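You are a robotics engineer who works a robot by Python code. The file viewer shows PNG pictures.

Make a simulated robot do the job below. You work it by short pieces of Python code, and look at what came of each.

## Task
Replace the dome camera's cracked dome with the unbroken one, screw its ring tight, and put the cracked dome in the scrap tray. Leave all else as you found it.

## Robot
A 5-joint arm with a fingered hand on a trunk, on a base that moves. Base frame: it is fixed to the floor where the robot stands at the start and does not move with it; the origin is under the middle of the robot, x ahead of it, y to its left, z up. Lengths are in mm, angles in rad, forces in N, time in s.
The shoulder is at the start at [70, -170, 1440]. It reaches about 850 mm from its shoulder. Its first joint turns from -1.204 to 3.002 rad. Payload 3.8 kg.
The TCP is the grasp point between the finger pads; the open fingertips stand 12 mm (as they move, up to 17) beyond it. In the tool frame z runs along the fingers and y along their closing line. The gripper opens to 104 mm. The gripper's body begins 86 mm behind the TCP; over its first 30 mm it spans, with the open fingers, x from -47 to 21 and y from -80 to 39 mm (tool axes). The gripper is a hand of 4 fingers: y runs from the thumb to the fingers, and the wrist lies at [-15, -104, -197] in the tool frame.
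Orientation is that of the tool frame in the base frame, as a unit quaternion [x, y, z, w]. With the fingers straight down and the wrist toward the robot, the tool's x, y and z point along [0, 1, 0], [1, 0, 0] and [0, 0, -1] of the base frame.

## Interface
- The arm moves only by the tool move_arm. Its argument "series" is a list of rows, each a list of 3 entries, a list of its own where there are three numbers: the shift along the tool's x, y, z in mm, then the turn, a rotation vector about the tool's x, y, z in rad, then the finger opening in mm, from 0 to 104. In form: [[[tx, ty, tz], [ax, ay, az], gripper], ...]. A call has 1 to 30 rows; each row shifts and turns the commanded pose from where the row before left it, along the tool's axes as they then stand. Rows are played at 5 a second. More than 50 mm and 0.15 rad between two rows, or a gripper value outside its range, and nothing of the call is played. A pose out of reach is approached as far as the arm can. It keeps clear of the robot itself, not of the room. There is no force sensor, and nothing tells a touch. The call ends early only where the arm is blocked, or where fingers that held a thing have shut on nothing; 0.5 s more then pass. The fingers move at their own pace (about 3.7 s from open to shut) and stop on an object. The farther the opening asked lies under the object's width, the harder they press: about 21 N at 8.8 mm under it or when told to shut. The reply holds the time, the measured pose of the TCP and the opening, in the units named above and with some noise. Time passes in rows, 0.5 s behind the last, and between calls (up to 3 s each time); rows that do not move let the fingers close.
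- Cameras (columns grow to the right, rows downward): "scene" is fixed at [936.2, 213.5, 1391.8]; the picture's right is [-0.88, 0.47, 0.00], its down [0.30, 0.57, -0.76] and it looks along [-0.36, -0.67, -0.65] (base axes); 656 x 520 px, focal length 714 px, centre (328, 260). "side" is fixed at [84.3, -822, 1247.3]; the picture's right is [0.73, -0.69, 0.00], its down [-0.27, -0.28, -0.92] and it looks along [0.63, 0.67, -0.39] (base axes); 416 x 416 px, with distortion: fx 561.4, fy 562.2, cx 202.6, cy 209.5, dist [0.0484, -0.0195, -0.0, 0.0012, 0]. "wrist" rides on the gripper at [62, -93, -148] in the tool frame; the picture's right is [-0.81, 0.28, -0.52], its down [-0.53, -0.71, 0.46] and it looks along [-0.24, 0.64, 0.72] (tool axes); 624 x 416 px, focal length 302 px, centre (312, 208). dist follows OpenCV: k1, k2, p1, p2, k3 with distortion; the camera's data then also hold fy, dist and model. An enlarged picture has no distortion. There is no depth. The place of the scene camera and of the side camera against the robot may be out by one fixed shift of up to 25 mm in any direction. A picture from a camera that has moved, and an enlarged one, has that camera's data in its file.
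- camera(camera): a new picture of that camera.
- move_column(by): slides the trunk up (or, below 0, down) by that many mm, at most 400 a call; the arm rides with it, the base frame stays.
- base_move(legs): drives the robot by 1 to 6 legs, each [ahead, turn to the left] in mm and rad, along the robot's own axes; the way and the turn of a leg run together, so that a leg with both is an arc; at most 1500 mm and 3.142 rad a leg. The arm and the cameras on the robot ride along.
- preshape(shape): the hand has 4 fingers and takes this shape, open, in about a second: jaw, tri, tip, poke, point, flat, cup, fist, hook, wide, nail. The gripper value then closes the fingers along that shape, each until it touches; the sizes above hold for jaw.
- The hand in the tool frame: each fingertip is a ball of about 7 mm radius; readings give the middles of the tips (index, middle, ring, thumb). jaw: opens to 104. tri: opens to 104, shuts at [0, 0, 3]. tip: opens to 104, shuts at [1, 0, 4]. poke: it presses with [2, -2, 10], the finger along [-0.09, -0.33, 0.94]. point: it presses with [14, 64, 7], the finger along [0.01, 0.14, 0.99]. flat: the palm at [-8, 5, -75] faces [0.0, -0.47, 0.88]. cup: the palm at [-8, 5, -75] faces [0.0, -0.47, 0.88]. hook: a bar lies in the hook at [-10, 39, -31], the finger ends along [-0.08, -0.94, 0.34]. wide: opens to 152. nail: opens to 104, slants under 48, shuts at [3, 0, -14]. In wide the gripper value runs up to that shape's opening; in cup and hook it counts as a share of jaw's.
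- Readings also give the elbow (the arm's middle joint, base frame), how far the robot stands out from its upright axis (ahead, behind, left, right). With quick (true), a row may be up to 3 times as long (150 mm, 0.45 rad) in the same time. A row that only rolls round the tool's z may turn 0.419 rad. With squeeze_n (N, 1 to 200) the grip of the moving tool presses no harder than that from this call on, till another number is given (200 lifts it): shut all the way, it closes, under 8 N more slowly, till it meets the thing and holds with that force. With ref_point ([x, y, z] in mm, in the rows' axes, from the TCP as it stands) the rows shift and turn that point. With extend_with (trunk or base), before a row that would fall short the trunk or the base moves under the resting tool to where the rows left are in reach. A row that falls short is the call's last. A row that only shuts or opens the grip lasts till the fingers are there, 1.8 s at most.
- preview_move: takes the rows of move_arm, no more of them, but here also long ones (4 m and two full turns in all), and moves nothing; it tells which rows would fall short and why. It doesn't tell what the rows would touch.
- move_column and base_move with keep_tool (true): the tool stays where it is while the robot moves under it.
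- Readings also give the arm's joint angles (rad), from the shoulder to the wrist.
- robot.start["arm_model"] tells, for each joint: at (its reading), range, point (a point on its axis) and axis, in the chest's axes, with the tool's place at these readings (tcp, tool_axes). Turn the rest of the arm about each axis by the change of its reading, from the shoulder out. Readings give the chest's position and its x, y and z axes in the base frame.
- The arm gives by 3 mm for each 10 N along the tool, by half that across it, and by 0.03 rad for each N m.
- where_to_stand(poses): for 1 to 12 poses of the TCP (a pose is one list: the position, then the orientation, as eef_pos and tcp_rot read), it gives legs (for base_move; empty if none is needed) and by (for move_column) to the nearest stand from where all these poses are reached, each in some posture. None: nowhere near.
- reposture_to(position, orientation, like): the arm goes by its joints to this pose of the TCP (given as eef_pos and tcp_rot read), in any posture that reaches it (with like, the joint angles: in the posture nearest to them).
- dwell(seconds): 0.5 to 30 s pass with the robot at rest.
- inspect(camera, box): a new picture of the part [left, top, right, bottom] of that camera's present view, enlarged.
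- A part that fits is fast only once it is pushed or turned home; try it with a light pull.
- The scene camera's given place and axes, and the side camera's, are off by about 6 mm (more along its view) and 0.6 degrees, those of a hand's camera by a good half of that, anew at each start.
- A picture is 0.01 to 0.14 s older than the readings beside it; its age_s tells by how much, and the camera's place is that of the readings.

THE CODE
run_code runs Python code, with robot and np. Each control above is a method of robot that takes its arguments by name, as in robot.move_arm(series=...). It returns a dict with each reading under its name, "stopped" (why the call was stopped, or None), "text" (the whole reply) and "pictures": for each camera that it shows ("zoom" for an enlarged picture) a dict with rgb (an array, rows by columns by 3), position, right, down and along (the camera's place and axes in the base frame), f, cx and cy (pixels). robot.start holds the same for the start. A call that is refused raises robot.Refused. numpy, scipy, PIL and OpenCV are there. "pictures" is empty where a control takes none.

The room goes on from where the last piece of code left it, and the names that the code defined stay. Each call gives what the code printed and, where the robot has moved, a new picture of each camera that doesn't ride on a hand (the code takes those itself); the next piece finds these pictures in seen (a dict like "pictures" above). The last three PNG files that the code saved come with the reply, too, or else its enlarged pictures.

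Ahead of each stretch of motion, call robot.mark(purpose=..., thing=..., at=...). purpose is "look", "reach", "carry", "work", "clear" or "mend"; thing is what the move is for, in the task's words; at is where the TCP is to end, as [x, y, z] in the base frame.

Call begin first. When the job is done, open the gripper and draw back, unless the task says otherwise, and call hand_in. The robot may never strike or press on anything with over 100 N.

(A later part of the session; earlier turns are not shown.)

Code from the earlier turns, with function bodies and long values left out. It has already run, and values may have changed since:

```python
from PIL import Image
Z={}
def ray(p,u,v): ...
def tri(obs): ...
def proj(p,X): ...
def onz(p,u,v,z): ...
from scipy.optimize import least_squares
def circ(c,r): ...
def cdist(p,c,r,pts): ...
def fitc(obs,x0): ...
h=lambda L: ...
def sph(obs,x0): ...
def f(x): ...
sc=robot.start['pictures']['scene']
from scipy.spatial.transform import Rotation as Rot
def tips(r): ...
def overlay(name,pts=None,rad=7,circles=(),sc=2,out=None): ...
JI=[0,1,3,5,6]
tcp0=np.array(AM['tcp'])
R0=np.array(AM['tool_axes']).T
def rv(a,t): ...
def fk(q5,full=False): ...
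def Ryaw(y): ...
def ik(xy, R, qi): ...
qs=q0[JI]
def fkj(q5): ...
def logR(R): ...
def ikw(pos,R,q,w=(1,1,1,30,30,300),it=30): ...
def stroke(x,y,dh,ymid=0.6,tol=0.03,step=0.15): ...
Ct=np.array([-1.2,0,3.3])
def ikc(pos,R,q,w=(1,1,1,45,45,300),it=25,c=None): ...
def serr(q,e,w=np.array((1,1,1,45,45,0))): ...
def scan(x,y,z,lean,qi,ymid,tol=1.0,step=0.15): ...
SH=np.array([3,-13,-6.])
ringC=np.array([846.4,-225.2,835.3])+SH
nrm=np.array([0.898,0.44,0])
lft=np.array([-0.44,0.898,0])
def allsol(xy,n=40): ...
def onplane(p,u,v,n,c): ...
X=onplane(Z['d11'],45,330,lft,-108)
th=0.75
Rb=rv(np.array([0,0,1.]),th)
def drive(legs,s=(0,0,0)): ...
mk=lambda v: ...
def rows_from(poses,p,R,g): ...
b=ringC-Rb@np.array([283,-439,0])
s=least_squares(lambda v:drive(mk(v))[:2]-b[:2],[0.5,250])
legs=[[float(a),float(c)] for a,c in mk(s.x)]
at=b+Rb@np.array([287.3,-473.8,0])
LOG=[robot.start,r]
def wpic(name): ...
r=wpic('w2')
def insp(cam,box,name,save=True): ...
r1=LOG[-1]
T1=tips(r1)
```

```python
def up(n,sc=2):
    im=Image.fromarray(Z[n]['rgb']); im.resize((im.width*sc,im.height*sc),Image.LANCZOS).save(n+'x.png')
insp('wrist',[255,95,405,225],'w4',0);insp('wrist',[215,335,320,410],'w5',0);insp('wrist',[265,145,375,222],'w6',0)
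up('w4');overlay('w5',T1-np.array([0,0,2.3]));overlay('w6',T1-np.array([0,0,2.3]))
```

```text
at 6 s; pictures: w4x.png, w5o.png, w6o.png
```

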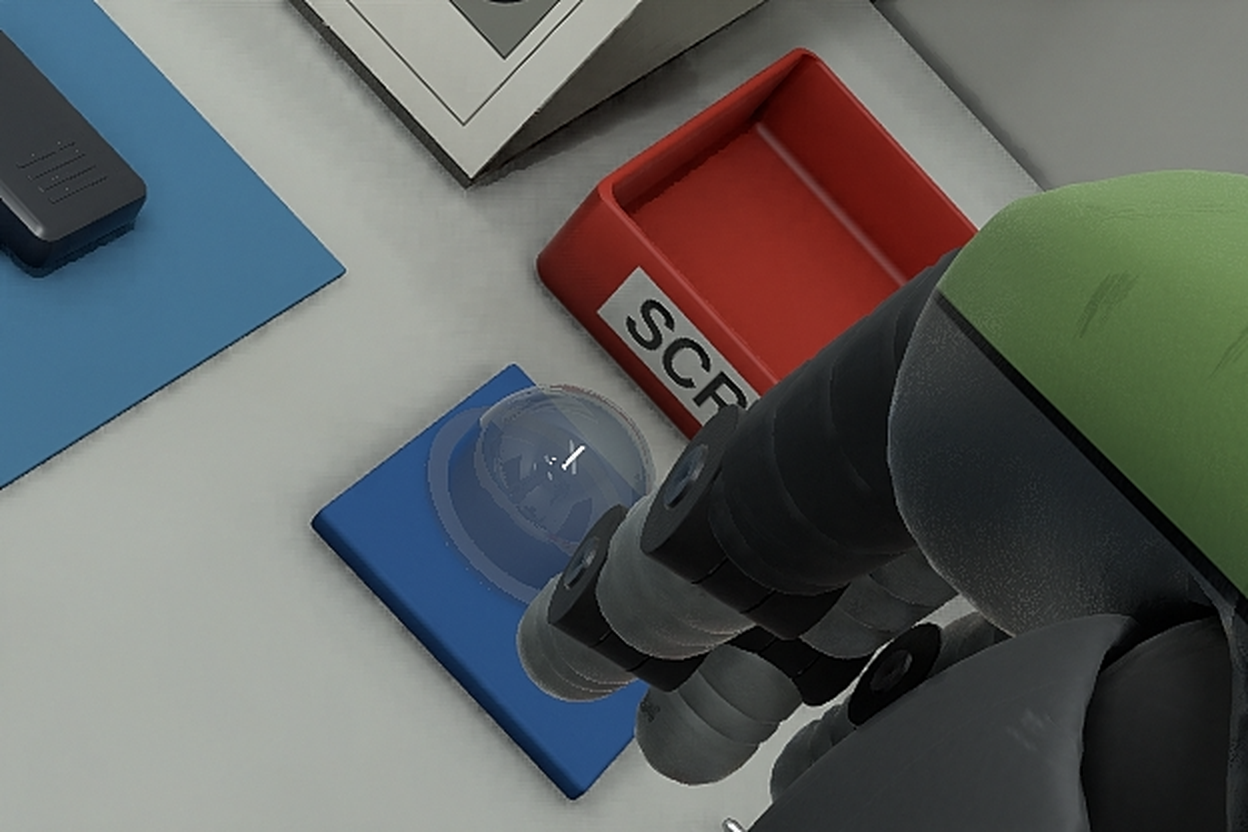

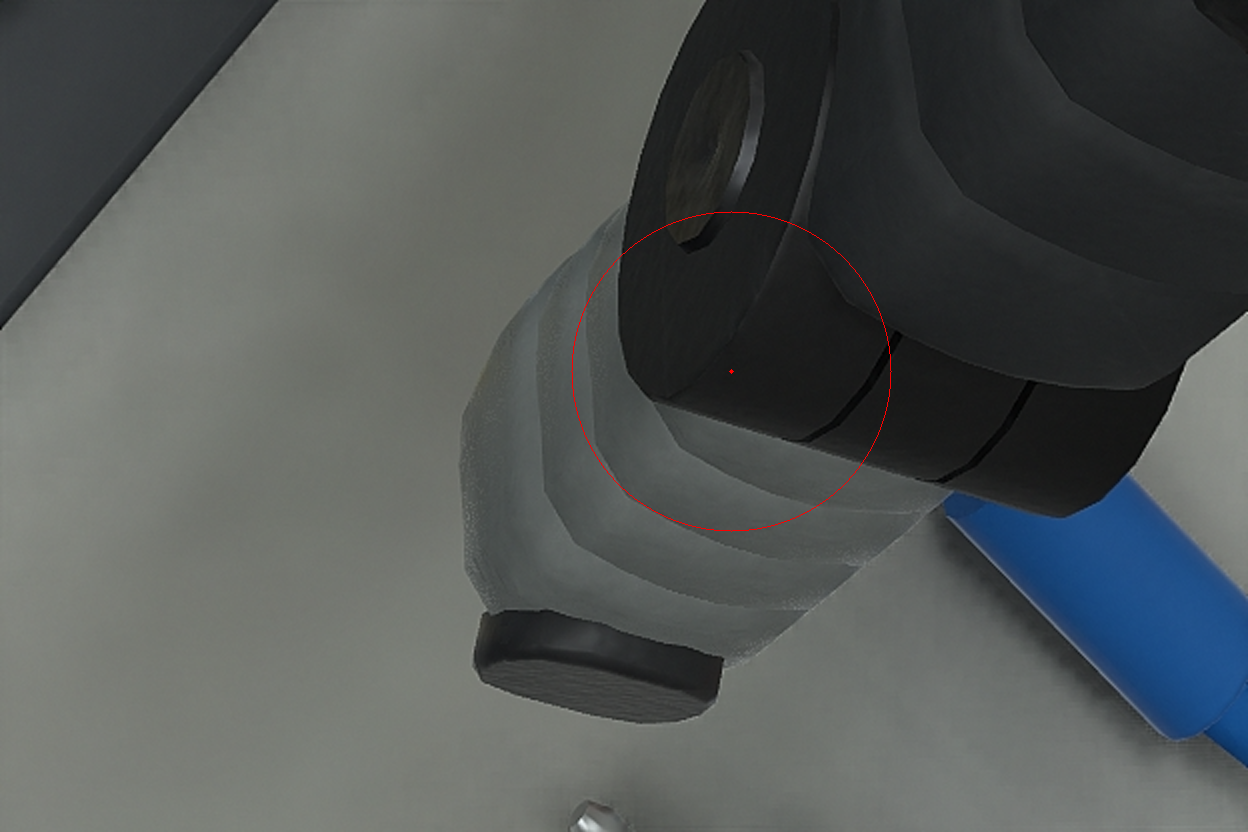

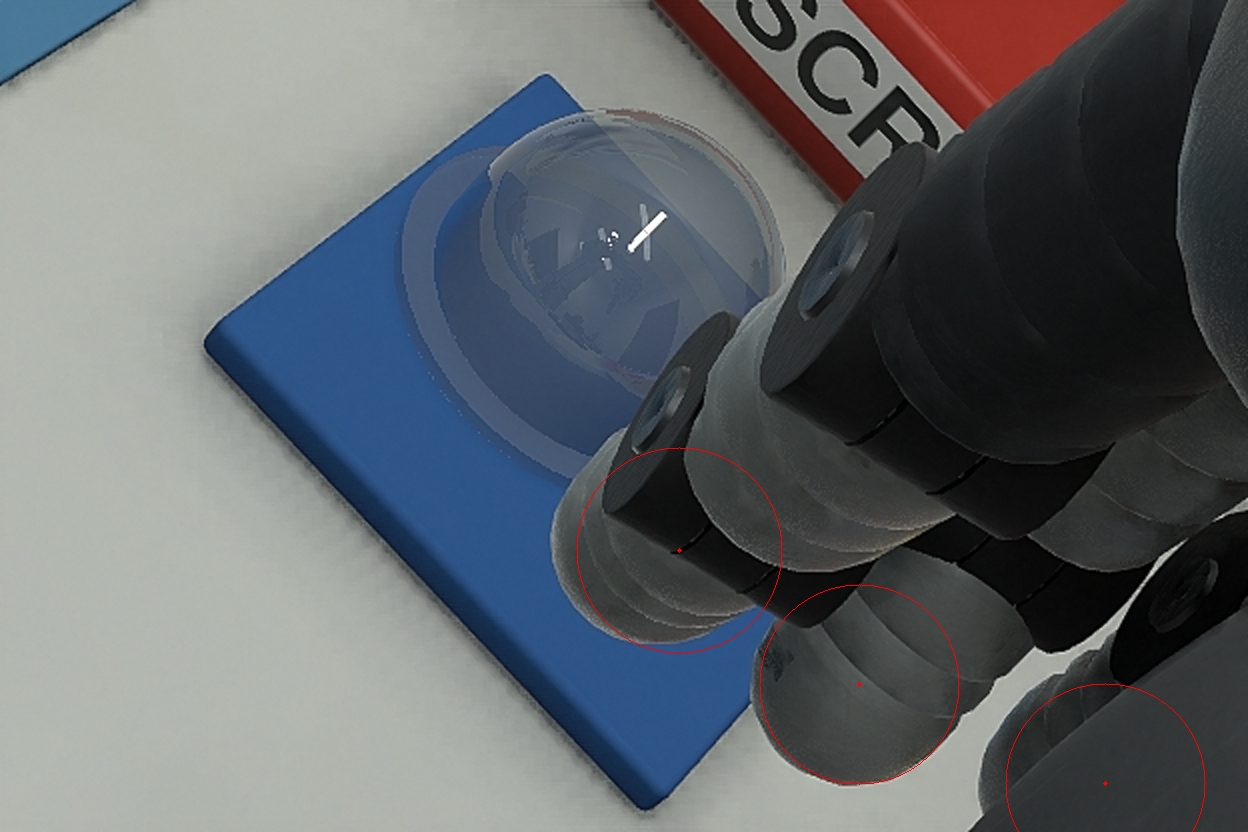

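```python
def pose(r): return np.array(r['eef_pos'],float),Rot.from_quat(r['tcp_rot']).as_matrix()
def camR(p):
    M=np.stack([p['right'],p['down'],p['along']],1);U,_,V=np.linalg.svd(M);return U@V
w0=robot.start['pictures']['wrist'];p_,R_=pose(robot.start)
print(R_.T@(w0['position']-p_));p_,R_=pose(r1);print(R_.T@(Z['w2']['position']-p_))
Z['w0']=w0;Z['sc0']=sc
WP=np.array([62,-93.3,-148.]);WR=pose(robot.start)[1].T@camR(w0)
def chest(r):
    M=np.array(r['chest axes']).T;U,_,V=np.linalg.svd(M);return np.array(r['chest position'],float),U@V
def fkr(r):
    c,Rc=chest(r);p,R=fk(np.array(r['joint angles'])[JI]);return c+Rc@p,Rc@R
for rr,w in ((robot.start,w0),(r1,Z['w2'])):
    Rw=camR(w)@WR.T
    print(pose(rr)[0],fkr(rr)[0],w['position']-Rw@WP,logR(pose(rr)[1]@fkr(rr)[1].T),logR(Rw@fkr(rr)[1].T))
def bestpose(rr,w=None):
    L=[pose(rr),fkr(rr)]
    if w is not None:
        Rw=camR(w)@WR.T;L.append((w['position']-Rw@WP,Rw))
    return np.mean([l[0] for l in L],0),Rot.from_matrix([l[1] for l in L]).mean().as_matrix()
HP={0:bestpose(robot.start,w0)+(np.array(robot.start['fingertips']),),1:bestpose(r1,Z['w2'])+(np.array(r1['fingertips']),)}
# observation: (picture, hand pose index, landmark or tip number, u, v, sigma mm)
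OB=[]
def ob(pic,k,d,sig=0.3,sc=2):
    for n,(u,v) in d.items(): OB.append((pic,k,n,(u+0.5)/sc-0.5,(v+0.5)/sc-0.5,sig))
ob('s4',0,{3:(1097,483),0:(333,728)},0.7);ob('d10',0,{3:(170,582)},0.7);ob('d9',0,{0:(333,548),1:(450,637),2:(566,675)},0.7)
ob('s6',1,{3:(1066,138),0:(586,898)},0.7);ob('d12',1,{3:(390,538),0:(238,245),2:(514,228)},0.7)
ob('w5',1,{3:(655,470)},0.9);ob('w6',1,{0:(658,536),1:(853,684)},0.7)
ob('d6',0,dict(TL=(123,684),BL=(105,714),TR=(517,744),BR=(501,777),cB=(343,139),cC=(444,124),cD=(528,178),cE=(549,252),cF=(475,315),cG=(411,341),cH=(362,299),cI=(290,288),cA=(285,185)))
ob('s2',0,dict(BL=(1209,423),TL=(1142,492),cI=(831,251),cA=(751,312),cB=(647,294),cC=(511,260),cD=(457,179)))
ob('w3',1,dict(TL=(411,428),BL=(360,469),TR=(599,619),BR=(555,663),cA=(662,248),cB=(718,239),cC=(785,265),cD=(806,341),cE=(783,402),cF=(700,430),cG=(653,421),cH=(633,385),cI=(605,334)))
ob('s1',0,dict(pFL=(584,212),pFR=(319,48),pBR=(61,281),pBL=(333,474)),0.8,1);ob('d2',0,dict(pFL=(7,280),pFR=(315,327),pBR=(375,206)),0.8,1);ob('w3',1,dict(pFL=(229,373),pFR=(648,790),pBR=(1010,366),pBL=(690,36)),0.8)
ob('d3',0,dict(sTL=(289,220),padFL=(118,541),padFR=(600,605)),0.6);ob('w4',1,dict(sTL=(639,267)),0.6);ob('w6',1,dict(padFL=(220,320),padFR=(668,794)),0.6)
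ob('d4',0,dict(tFL=(51,194),tBL=(107,124)),1.0,1);ob('w4',1,dict(tFL=(598,186),tBL=(803,47)),1.0)
ob('sc0',0,dict(matF=(299,421)),0.8,1);ob('w2',1,dict(matF=(46,287)),0.8,1)
def cpic(name,k=None,cal=None,hp=None):
    cal=cal or CAL;p=dict(Z[name]);c=name[0]
    if c=='w':
        pp,RR=hp if hp is not None else cal['hp'][k]
        p['position']=pp+RR@(WP+cal['w'][:3]);M=RR@Rot.from_rotvec(cal['w'][3:]).as_matrix()@WR
    else:
        p['position']=p['position']+cal['sh']+cal[c][:3];M=Rot.from_rotvec(cal[c][3:]).as_matrix()@camR(p)
    p['right'],p['down'],p['along']=M.T;return p
def bundle():
    global CAL,LM
    names=sorted({o[2] for o in OB if isinstance(o[2],str)});ks=sorted(HP)
    def unpack(x):
        cal=dict(sh=x[:3],s=x[3:9]*[1,1,1,.001,.001,.001],d=x[9:15]*[1,1,1,.001,.001,.001],w=x[15:21]*[1,1,1,.001,.001,.001],tip=x[21:33].reshape(4,3),hp={})
        i=33
        for k in ks:
            cal['hp'][k]=(HP[k][0]+x[i:i+3],Rot.from_rotvec(x[i+3:i+6]*.001).as_matrix()@HP[k][1]);i+=6
        return cal,{n:x[i+3*j:i+3*j+3] for j,n in enumerate(names)},i
    sig=np.r_[[14]*3,[5]*3,[7]*3,[5]*3,[7]*3,[2.5]*3,[4]*3,[0.7]*9,[1.5]*3,([0.7]*3+[2]*3)*len(ks)]
    def f(x):
        cal,lm,i=unpack(x);res=[x[:i]/sig];cache={}
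        for pic,k,n,u,v,sg in OB:
            if pic not in cache:cache[pic]=cpic(pic,k,cal)
            p=cache[pic]
            X=lm[n] if isinstance(n,str) else cal['hp'][k][0]+cal['hp'][k][1]@(HP[k][2][n]+cal['tip'][n])
            res.append((proj(p,X)-[u,v])*((X-p['position'])@p['along'])/p['f']/sg)
        return np.concatenate(res)
    x=np.zeros(33+6*len(ks)+3*len(names));x[:3]=SH;cal,_,i=unpack(x)
    for j,n in enumerate(names): x[i+3*j:i+3*j+3]=tri([(cpic(o[0],o[1],cal),o[3],o[4]) for o in OB if o[2]==n])[0]
    s=least_squares(f,x,loss='soft_l1',f_scale=2);CAL,LM,i=unpack(s.x)
    cov=np.linalg.inv(s.jac.T@s.jac);j=names.index('TL')
    print('rms',np.sqrt(np.mean(s.fun[i:]**2)),'sd TL',np.sqrt(np.diag(cov))[i+3*j:i+3*j+3])
    for o,e in zip(OB,s.fun[i:].reshape(-1,2)):
        if np.abs(e).max()>2.5:print('out',o[:3],e)
    print({k:v for k,v in CAL.items() if k!='hp'});print('hp',s.x[33:i].reshape(-1,6))
bundle()
for n in LM:print(n,LM[n])
```

```text
[  62.11   -93.29  -148.544]
[  63.526  -92.828 -146.01 ]
[ 287.3 -473.8  933.1] [ 286.682 -474.092  933.62 ] [ 287.309 -473.691  933.645] [ 0.003 -0.002  0.001] [ 0.003 -0.002  0.001]
[ 883.5 -258.2  935.7] [ 882.621 -258.442  934.322] [ 883.03  -257.     933.862] [0.001 0.002 0.002] [ 0.001  0.001 -0.001]
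rms 0.27650315163097333 sd TL [0.911 0.925 0.985]
{'sh': array([  8.593, -10.791,  -3.315]), 's': array([ 2.927,  3.402,  3.202,  0.003,  0.004, -0.005]), 'd': array([-1.789, -5.046, -3.699,  0.002, -0.001,  0.003]), 'w': array([-2.047,  4.844,  4.19 , -0.002, -0.003, -0.003]), 'tip': array([[ 0.295, -0.138, -0.32 ],
       [-0.074, -0.159, -0.341],
       [-0.051,  0.056,  0.51 ],
       [ 0.36 , -0.642, -0.445]])}
hp [[ 0.023  0.165  0.185 -0.005 -0.461  0.278]
 [-0.043 -0.139 -0.177 -0.594 -0.31   0.432]]
BL [ 803.264 -234.907  807.002]
BR [ 822.519 -274.459  806.813]
TL [ 811.065 -231.01   806.875]
TR [ 830.107 -270.76   807.027]
cA [ 842.483 -224.585  855.576]
cB [ 849.643 -226.61   859.69 ]
cC [ 857.929 -233.79   861.05 ]
cD [ 858.352 -245.689  858.051]
cE [ 853.891 -252.667  852.586]
cF [ 842.311 -251.91   848.193]
cG [ 836.893 -247.783  845.432]
cH [ 834.722 -242.274  849.341]
cI [ 833.239 -233.354  848.314]
matF [ 763.154 -193.674  802.971]
pBL [ 874.595 -171.935  805.374]
pBR [ 916.126 -257.08   805.848]
pFL [ 789.333 -213.525  805.795]
pFR [ 830.984 -298.663  805.798]
padFL [ 994.848 -124.678  806.964]
padFR [1027.998 -191.957  806.466]
sTL [1088.961  -82.512  827.63 ]
tBL [1179.848  -18.348  835.155]
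tFL [1081.108  -65.178  833.755]
at 6 s; pictures: none, as the robot has not moved
```

```python
RT_S=h([(229,500),(255,600),(330,682),(430,732),(560,752),(700,727),(830,668),(930,565),(980,430)]);RT_D=h([(141,365),(180,412),(280,455),(420,473),(540,465),(620,440),(676,395)])
def refit():
    s2=cpic('s2');d6=cpic('d6')
    a=fitc([(s2,h([(291,795),(329,857),(440,935),(527,960),(614,964),(700,953),(782,928),(909,845),(968,766),(1003,710),(1016,640)])),(d6,h([(133,595),(165,636),(230,672),(330,696),(430,701),(530,692),(610,664),(660,625)]))],[852,-235,807,29]);print('base bottom',a)
    b=fitc([(s2,h([(262,665),(300,730),(390,800),(480,832),(580,842),(700,830),(800,790),(900,712),(970,610)])),(d6,h([(140,468),(200,520),(300,555),(420,568),(530,562),(620,535),(670,497)]))],[852,-235,823,29]);print('base top',b)
    c=fitc([(s2,RT_S),(d6,RT_D)],[852,-235,835,29]);print('ring top',c)
    d=sph([(s2,h([(330,380),(345,295),(400,205),(480,143),(590,118),(780,185),(835,265),(853,350)])),(d6,h([(227,290),(245,222),(300,157),(420,121),(520,157),(575,215),(603,295)]))],[852,-235,842,21]);print('dome',d)
    e=fitc([(cpic('d3'),h([(188,455),(200,478),(250,502),(330,514),(400,514),(470,500),(500,485),(511,468)])),(cpic('w6',1),h([(490,148),(445,162),(412,200),(401,255),(415,325),(455,390),(510,445),(568,477)]))],[1045,-130,808,25]);print('spare flange',e)
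    g=sph([(cpic('d3'),h([(219,400),(232,350),(270,303),(350,277),(430,302),(468,345),(484,405)])),(cpic('w6',1),h([(530,130),(600,109),(670,120),(730,155),(770,205),(786,265)]))],[1045,-130,818,20]);print('spare sphere',g)
    return c[0],e[0],g[0]
rt,sf,ss=refit()
CH,CR=chest(r1);print(np.arctan2(CR[1,0],CR[0,0]))
ringC=np.r_[rt[:2],rt[2]-5.0];loc=CR.T@(ringC-CH);print(loc)
for z in np.arange(-520,-495,2.):
    q,e=ikc(np.r_[loc[:2],z],Ryaw(-0.5),qs)
    o=scan(loc[0],loc[1],z,0,q,-0.5,tol=1.2)
    if o:print(z,min(o),max(o),[round(float(o[k][1]),1) for k in sorted(o)])
```

```text
base bottom (array([ 852.817, -235.138,  806.686,   29.818]), np.float64(1.0699007580689097))
base top (array([ 852.823, -235.164,  822.54 ,   29.705]), np.float64(0.9042344006407195))
ring top (array([ 852.763, -235.267,  833.937,   29.501]), np.float64(0.9535638394669214))
dome (array([ 852.865, -235.249,  841.36 ,   20.549]), np.float64(0.2580430026165953))
spare flange (array([1045.395, -129.994,  808.991,   25.239]), np.float64(0.7402122074614889))
spare sphere (array([1043.934, -131.003,  818.421,   20.79 ]), np.float64(0.11663357613461729))
0.757109155417765
[ 281.508 -435.858 -611.343]
-520.0 -2.15 -0.2 [1.0, 0.1, 0.6, 0.9, 1.1, 1.0, 0.8, 0.6, 0.3, 0.1, 0.1, 0.2, 0.3, 0.7]
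-518.0 -2.15 -0.05 [1.1, 0.2, 0.5, 0.8, 0.9, 0.9, 0.7, 0.5, 0.2, 0.0, 0.1, 0.1, 0.2, 0.5, 1.1]
-516.0 -2.15 -0.05 [1.2, 0.3, 0.3, 0.7, 0.8, 0.8, 0.6, 0.4, 0.1, 0.0, 0.1, 0.1, 0.1, 0.3, 0.8]
-514.0 -2.0 -0.05 [0.4, 0.2, 0.6, 0.7, 0.7, 0.5, 0.3, 0.0, 0.1, 0.1, 0.0, 0.1, 0.0, 0.5]
-512.0 -2.0 0.1 [0.5, 0.1, 0.5, 0.6, 0.5, 0.4, 0.1, 0.0, 0.1, 0.1, 0.1, 0.2, 0.2, 0.2, 1.2]
-510.0 -2.0 0.1 [0.6, 0.0, 0.4, 0.5, 0.4, 0.2, 0.0, 0.1, 0.2, 0.1, 0.1, 0.4, 0.5, 0.2, 0.7]
-508.0 -2.0 0.1 [0.7, 0.1, 0.2, 0.4, 0.3, 0.1, 0.1, 0.2, 0.2, 0.1, 0.2, 0.5, 0.7, 0.6, 0.2]
-506.0 -2.0 0.1 [0.8, 0.2, 0.1, 0.2, 0.2, 0.0, 0.2, 0.3, 0.3, 0.1, 0.3, 0.7, 1.0, 1.0, 0.3]
-504.0 -2.0 -0.35 [0.9, 0.3, 0.0, 0.1, 0.1, 0.1, 0.3, 0.4, 0.4, 0.1, 0.3, 0.9]
-502.0 -2.0 -0.35 [1.0, 0.4, 0.1, 0.0, 0.1, 0.2, 0.4, 0.5, 0.4, 0.1, 0.4, 1.1]
-500.0 -2.0 -0.5 [1.1, 0.5, 0.2, 0.1, 0.2, 0.4, 0.5, 0.6, 0.5, 0.1, 0.5]
-498.0 -2.0 -0.5 [1.2, 0.6, 0.3, 0.2, 0.3, 0.5, 0.6, 0.7, 0.5, 0.1, 0.6]
-496.0 -1.85 -0.5 [0.7, 0.4, 0.4, 0.4, 0.6, 0.7, 0.8, 0.6, 0.1, 0.7]
at 6 s; pictures: none, as the robot has not moved
```

```python
robot.mark(purpose='reach',thing="the dome camera's ring",at=[852.8,-235.2,832.5])
r=robot.preshape(shape='tri');LOG.append(r);print(r['text']);print(fkr(r)[0])
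```

```text
time: 7.3
eef_pos: [883.3, -258.7, 935.6]
tcp_rot: [0.396, 0.918, 0.0, -0.001]
grip_width: 102.1
shape: tri
fingertips: [[8.8, 57.2, 3.0], [-8.9, 59.4, 3.9], [-25.0, -8.3, -50.8], [-0.2, -58.6, 2.0]]
joint angles: [-0.925, 1.279, 0.0, 1.696, 0.0, -0.126, 1.279]
elbow: [695.7, -462.2, 1358.4]
trunk travel left (down, up): [-893.0, 47.0]
robot x, y, heading: [351.0, -110.6, 0.751]
stands out: [363.0, 272.0, 309.0, 568.0]
chest position: [348.9, -111.9, 1440.4]
chest axes: [[0.7273, 0.6863, 0.0], [-0.6863, 0.7273, 0.0003], [0.0002, -0.0003, 1.0]]
[ 882.894 -259.404  934.157]
at 7 s; pictures: scene, side
```

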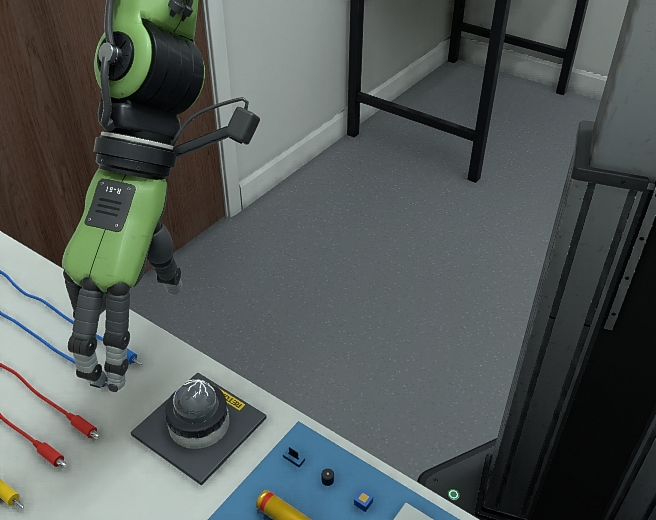

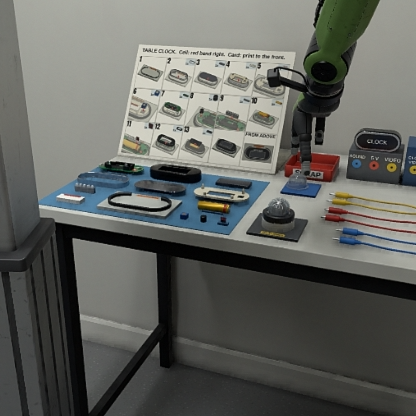

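```python
Ct=np.array([0,0,5.]);HZ=-511.
CMD=[tcp0.copy(),Rot.from_matrix(R0).as_matrix()];QC=qs.copy()
def cur(): return LOG[-1]
def w2c(X):
    c,Rc=chest(cur());return Rc.T@(np.asarray(X,float)-c)
def c2w(X):
    c,Rc=chest(cur());return c+Rc@np.asarray(X,float)
def show(r):
    print({k:r[k] for k in ('stopped','time','eef_pos','grip_width','fingertips','joint angles','chest position')})
    p,R=pose(r);c,Rc=chest(r);pf,Rf=fk(np.array(r['joint angles'])[JI])
    print(' meas-cmd',Rc.T@(p-c)-CMD[0],logR(Rc.T@R@CMD[1].T),' fk-cmd',pf-CMD[0],logR(Rf@CMD[1].T),'yaw',round(np.arctan2(Rf[1,1],Rf[0,1]),3))
    extra=[l for l in r['text'].split('\n') if l.split(':')[0] not in robot.start]
    if extra:print(extra)
def play(poses,g,check=True,**kw):
    rows=rows_from(poses,CMD[0],CMD[1],g)
    if check:
        t=robot.preview_move(series=rows)['text'].split('\n')[0]
        if 'every row' not in t: raise RuntimeError(t)
    r=robot.move_arm(series=rows,**kw);LOG.append(r);CMD[0],CMD[1]=poses[-1][0].copy(),poses[-1][1].copy();show(r);return r
def column(by):
    r=robot.move_column(by=float(by));LOG.append(r);show(r);return r
def resample(Q,mm=40,rad=0.14):
    # joint path -> poses, evenly spaced within the row limits
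    Q=np.array(Q);D=np.concatenate([np.linspace(Q[i],Q[i+1],20,endpoint=False) for i in range(len(Q)-1)]+[Q[-1:]])
    F=[fk(q) for q in D]
    s=np.r_[0,np.cumsum([max(np.linalg.norm(F[i+1][0]-F[i][0])/mm,np.linalg.norm(logR(F[i+1][1]@F[i][1].T))/rad,np.abs(D[i+1]-D[i]).max()/0.2) for i in range(len(D)-1)])]
    n=max(1,int(np.ceil(s[-1])))
    return [ofk(np.array([np.interp(t,s,D[:,j]) for j in range(5)])) for t in np.linspace(0,s[-1],n+1)[1:]]
def ofk(q):
    p,R=fk(q);return p,Rot.from_matrix(R).as_matrix()
loc=w2c(ringC);C=np.r_[loc[:2],HZ]
qa,e=ikc(C,Ryaw(-1.9),[-0.27,0.6,1.88,-1.86,2.0]);print(qa,e)
poses=resample([QC,qa]);print(len(poses),np.array([p for p,R in poses]))
r=play(poses,np.linspace(98,72,len(poses)));QC=qa
wpic('w7');print(proj(Z['w7'],ringC))
```

```text
[-0.284  0.61   1.875 -1.839  2.001] [-0.007 -0.013  0.009  0.004 -0.001 -0.   ]
14 [[ 293.925 -483.879 -507.6  ]
 [ 298.816 -493.051 -508.985]
 [ 302.237 -500.793 -510.09 ]
 [ 304.285 -506.896 -511.025]
 [ 305.076 -511.147 -511.865]
 [ 304.752 -513.349 -512.649]
 [ 303.465 -513.31  -513.378]
 [ 301.385 -510.845 -514.007]
 [ 298.681 -505.769 -514.443]
 [ 295.534 -497.92  -514.534]
 [ 292.113 -487.127 -514.068]
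 [ 288.586 -473.247 -512.757]
 [ 285.1   -456.124 -510.227]
 [ 281.788 -435.7   -506.009]]
{'stopped': None, 'time': 10.9, 'eef_pos': [851.5, -235.0, 934.9], 'grip_width': 75.4, 'fingertips': [[8.6, 43.9, 3.4], [-9.3, 42.6, 4.6], [-25.0, -7.6, -55.2], [-0.1, -44.5, 3.0]], 'joint angles': [-0.288, 0.609, 0.0, 1.883, 0.0, -1.84, 2.004], 'chest position': [349.1, -112.1, 1440.4]}
 meas-cmd [-0.836  1.22   0.704] [ 0.002 -0.002  0.002]  fk-cmd [-0.337  1.67   0.75 ] [ 0.001 -0.003  0.001] yaw -1.899
["joints allow a turn about the tool's z of: [0.0, 0.0]"]
[247.496 301.738]
at 11 s; pictures: scene, side, w7.png
```

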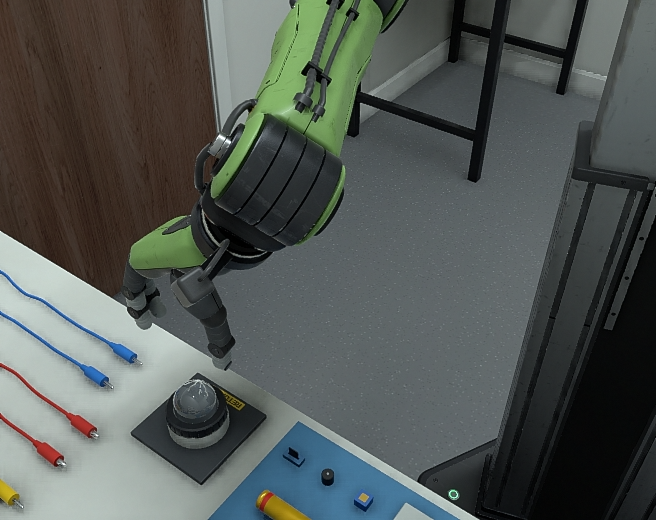

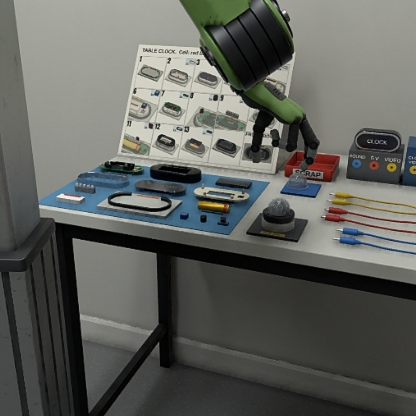

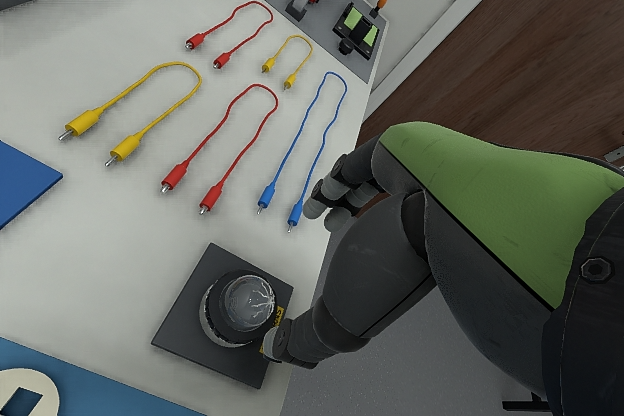

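```python
r=cur();HP[2]=bestpose(r,Z['w7'])+(np.array(r['fingertips']),);print(HP[2])
insp('wrist',[140,235,320,395],'w8',0);insp('scene',[110,280,250,390],'s7',0);insp('side',[245,115,325,180],'d13',0)
T2=HP[2][0]+(HP[2][2]+CAL['tip'])@HP[2][1].T
overlay(cpic('w8',hp=HP[2][:2]),[LM[n] for n in LM],rad=0.5,circles=[(rt[:3],rt[3]),([852.8,-235.15,806.7],29.8)],out='w8o')
overlay(cpic('s7'),T2,out='s7o');overlay(cpic('d13'),T2,out='d13o')
```

```text
(array([ 851.465, -234.495,  934.842]), array([[ 0.909,  0.416,  0.003],
       [ 0.416, -0.909, -0.   ],
       [ 0.003,  0.002, -1.   ]]), array([[  8.6,  43.9,   3.4],
       [ -9.3,  42.6,   4.6],
       [-25. ,  -7.6, -55.2],
       [ -0.1, -44.5,   3. ]]))
at 11 s; pictures: w8o.png, s7o.png, d13o.png
```

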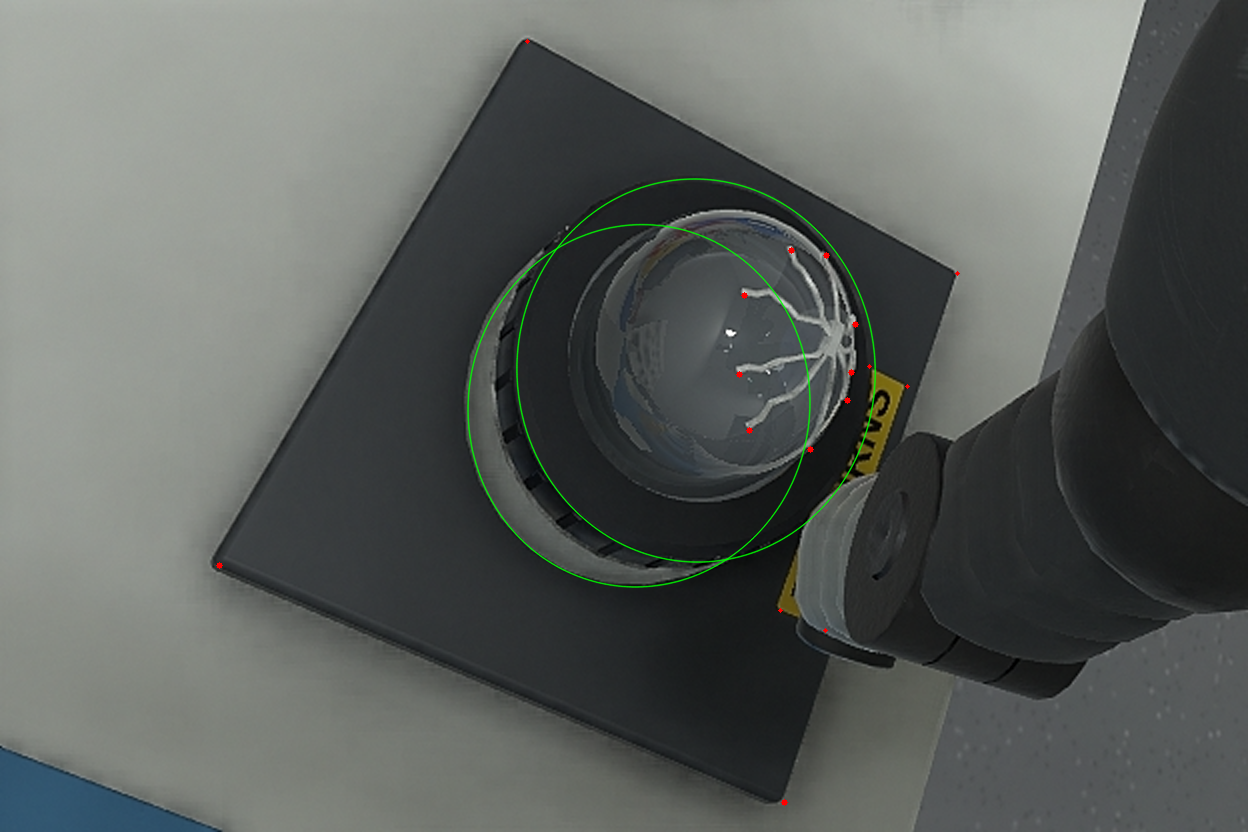

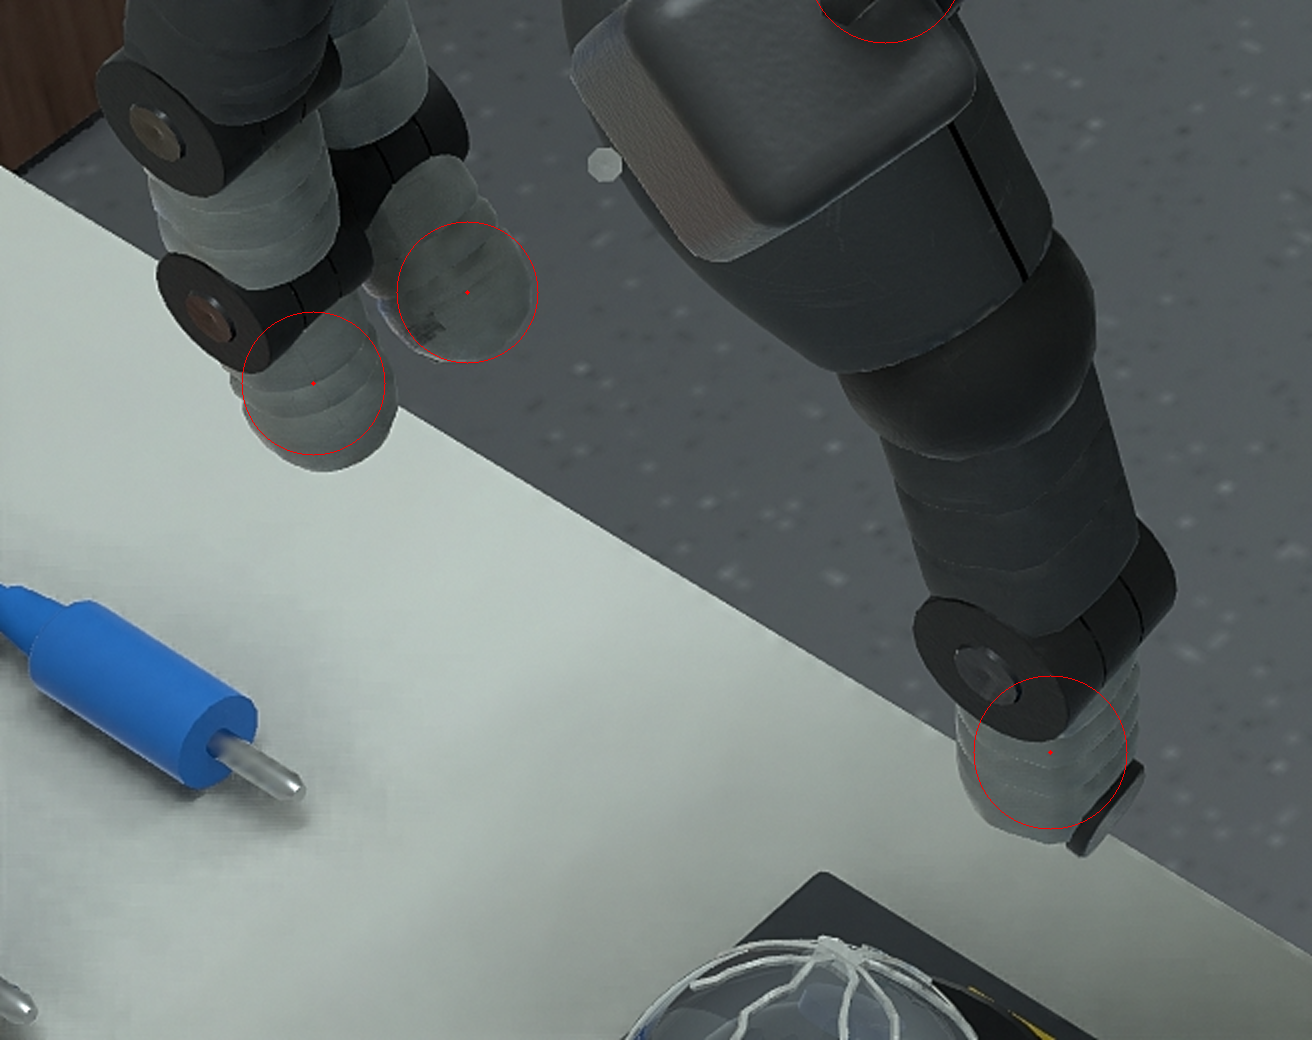

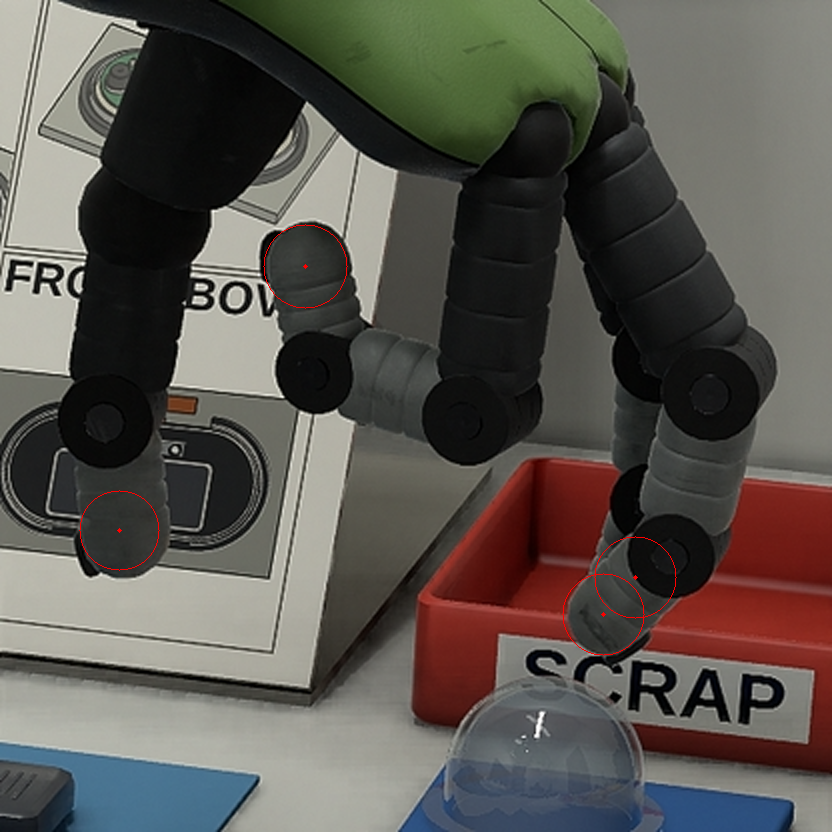

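```python
r=column(833.3-934.8)
def look(tag,circles=(),tipsov=True,w=True):
    r=cur()
    insp('scene',[143,362,253,449],'s'+tag,0);insp('side',[246,182,314,250],'d'+tag,0);insp('wrist',[200,150,410,330],'w'+tag,0)
    hp=bestpose(r,Z['w'+tag]);Z['w'+tag]['hp']=hp;print('tcp',hp[0])
    T=hp[0]+np.array(r['fingertips'])@hp[1].T
    for c in 'sdw':
        overlay(cpic(c+tag,hp=hp),T[[0,1,3]] if tipsov else None,circles=circles,out=c+tag+'o')
look('A')
```

```text
{'stopped': None, 'time': 12.6, 'eef_pos': [851.9, -234.1, 834.1], 'grip_width': 75.4, 'fingertips': [[8.6, 43.9, 3.4], [-9.3, 42.6, 4.6], [-25.0, -7.6, -55.2], [-0.1, -44.5, 3.0]], 'joint angles': [-0.288, 0.609, 0.0, 1.881, 0.0, -1.838, 2.002], 'chest position': [350.1, -111.2, 1339.4]}
 meas-cmd [-1.294  1.883  0.676] [ 0.001 -0.001  0.002]  fk-cmd [-0.414  1.396  0.26 ] [ 0.002 -0.002  0.003] yaw -1.897
tcp [ 852.225 -234.332  833.362]
at 13 s; pictures: scene, side, sAo.png, dAo.png, wAo.png
```

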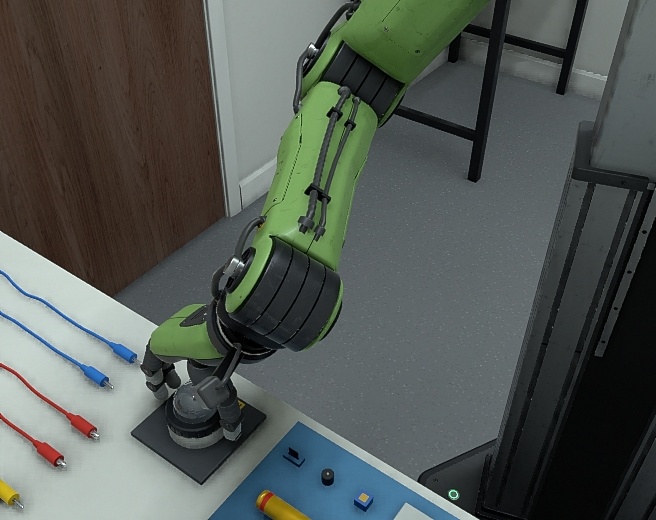

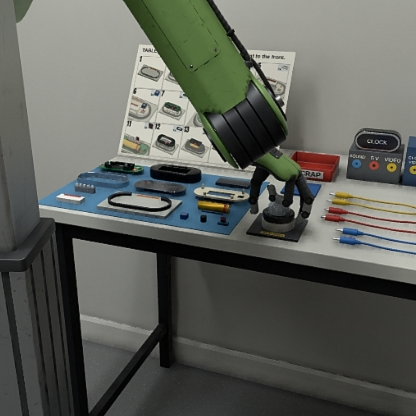

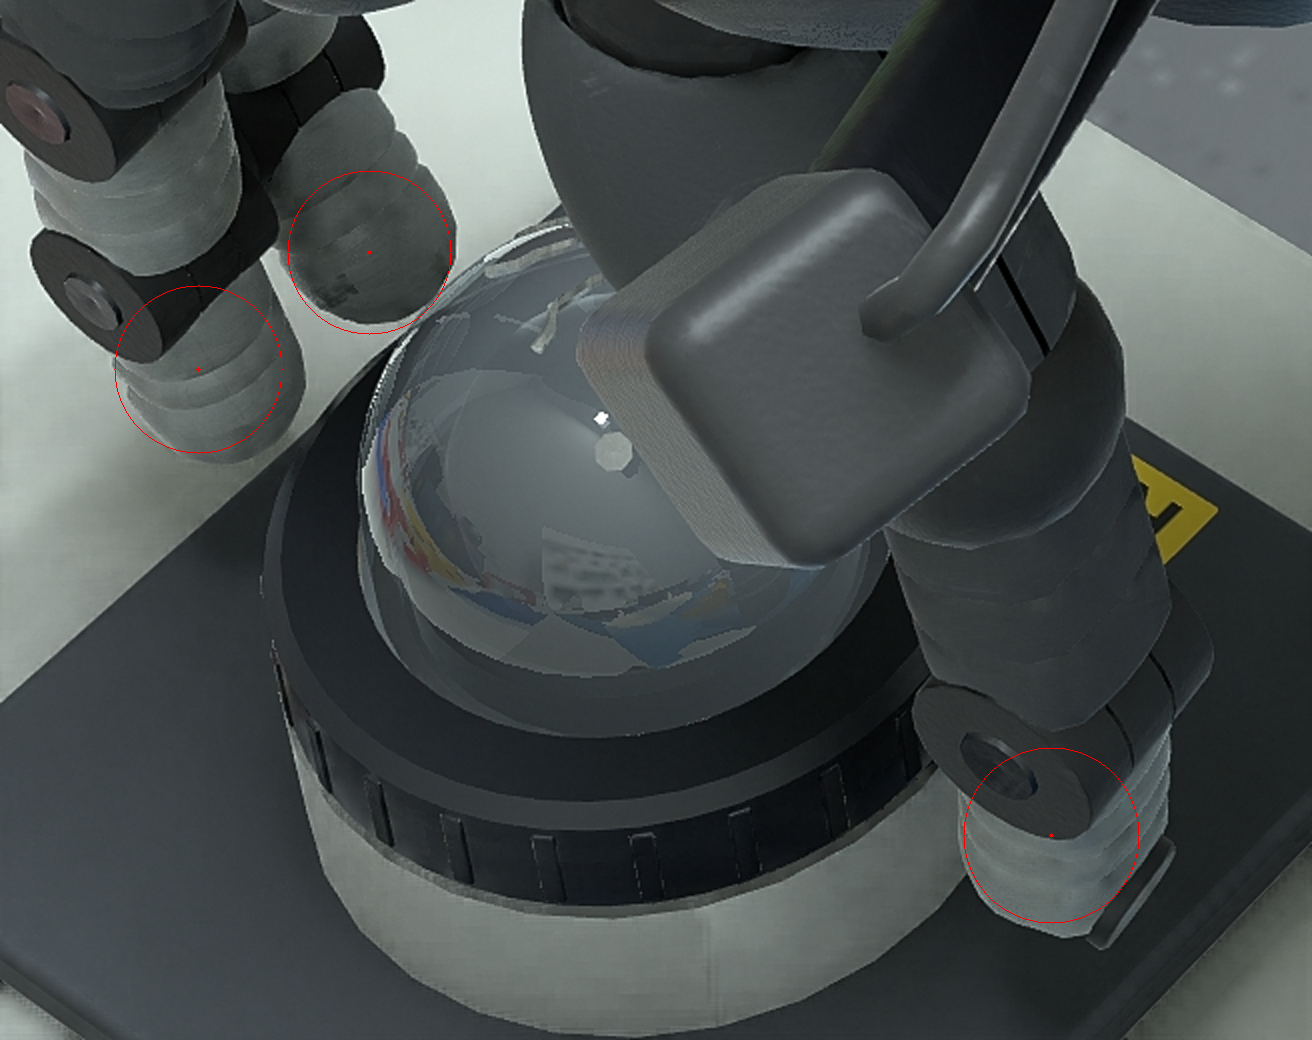

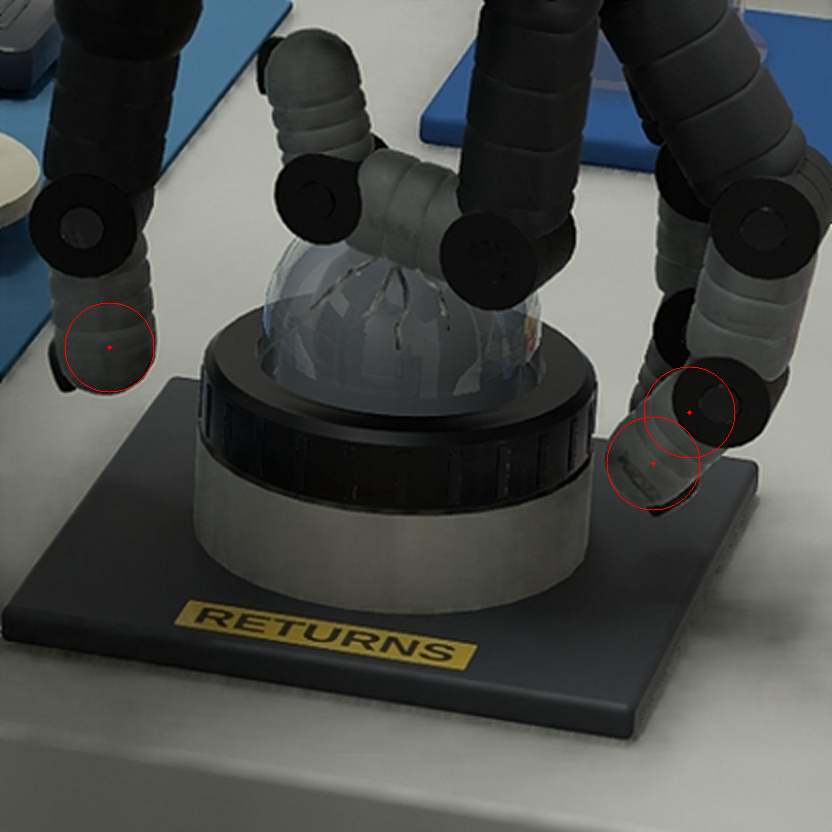

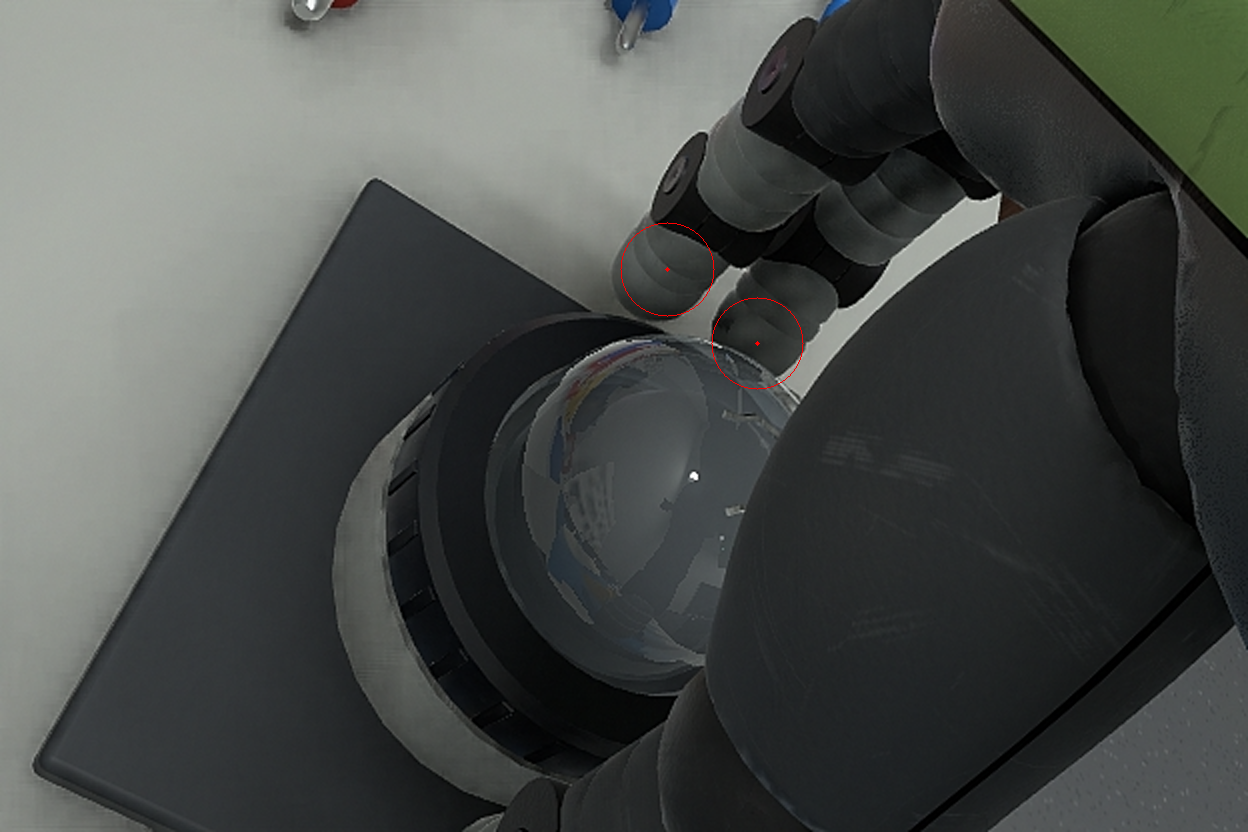

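```python
CMD[0]=CMD[0]+np.array([-0.3,1.0,0.3])
C=C+np.array([-0.5,0.0,0.3]);print(C,w2c(ringC))
YW=-1.9
def turn_poses(y0,y1,C0,C1=None,step=0.145,q=None):
    C1=C0 if C1 is None else C1
    n=int(np.ceil(abs(y1-y0)/step));q=QC.copy() if q is None else q;P=[];E=[]
    for k in range(1,n+1):
        q,e=ikc(C0+(C1-C0)*k/n,Ryaw(y0+(y1-y0)*k/n),q,w=(1,1,1,70,70,300));P.append(ofk(q));E.append(round(float(serr(q,e)),1))
    return P,q,E
q,e=ikc(C,Ryaw(YW),QC);QC=q;P0=ofk(q)
robot.mark(purpose='work',thing="the dome camera's ring",at=[852.8,-235.2,833.3])
P,q,E=turn_poses(YW,-1.5,C);print(E)
r=play([P0,P0,P0]+P,[70,48,48]+[48]*len(P));QC=q;YW=-1.5
look('B')
```

```text
[ 281.278 -435.732 -510.7  ] [ 280.32  -435.258 -510.496]
[0.2, 0.4, 0.4]
{'stopped': None, 'time': 14.8, 'eef_pos': [853.4, -236.4, 832.2], 'grip_width': 51.5, 'fingertips': [[8.5, 33.7, 3.7], [-9.3, 32.9, 4.0], [-25.2, -5.8, -64.9], [1.0, -34.7, 3.1]], 'joint angles': [-0.442, 0.696, 0.0, 1.967, 0.0, -1.578, 1.787], 'chest position': [349.7, -111.8, 1340.3]}
 meas-cmd [-0.382 -1.034 -1.946] [0.    0.002 0.002]  fk-cmd [-0.955  0.062 -0.486] [-0.     0.005  0.002] yaw -1.498
["joints allow a turn about the tool's z of: [0.349, -1.047]"]
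tcp [ 852.67  -236.003  832.837]
at 15 s; pictures: scene, side, sBo.png, dBo.png, wBo.png
```

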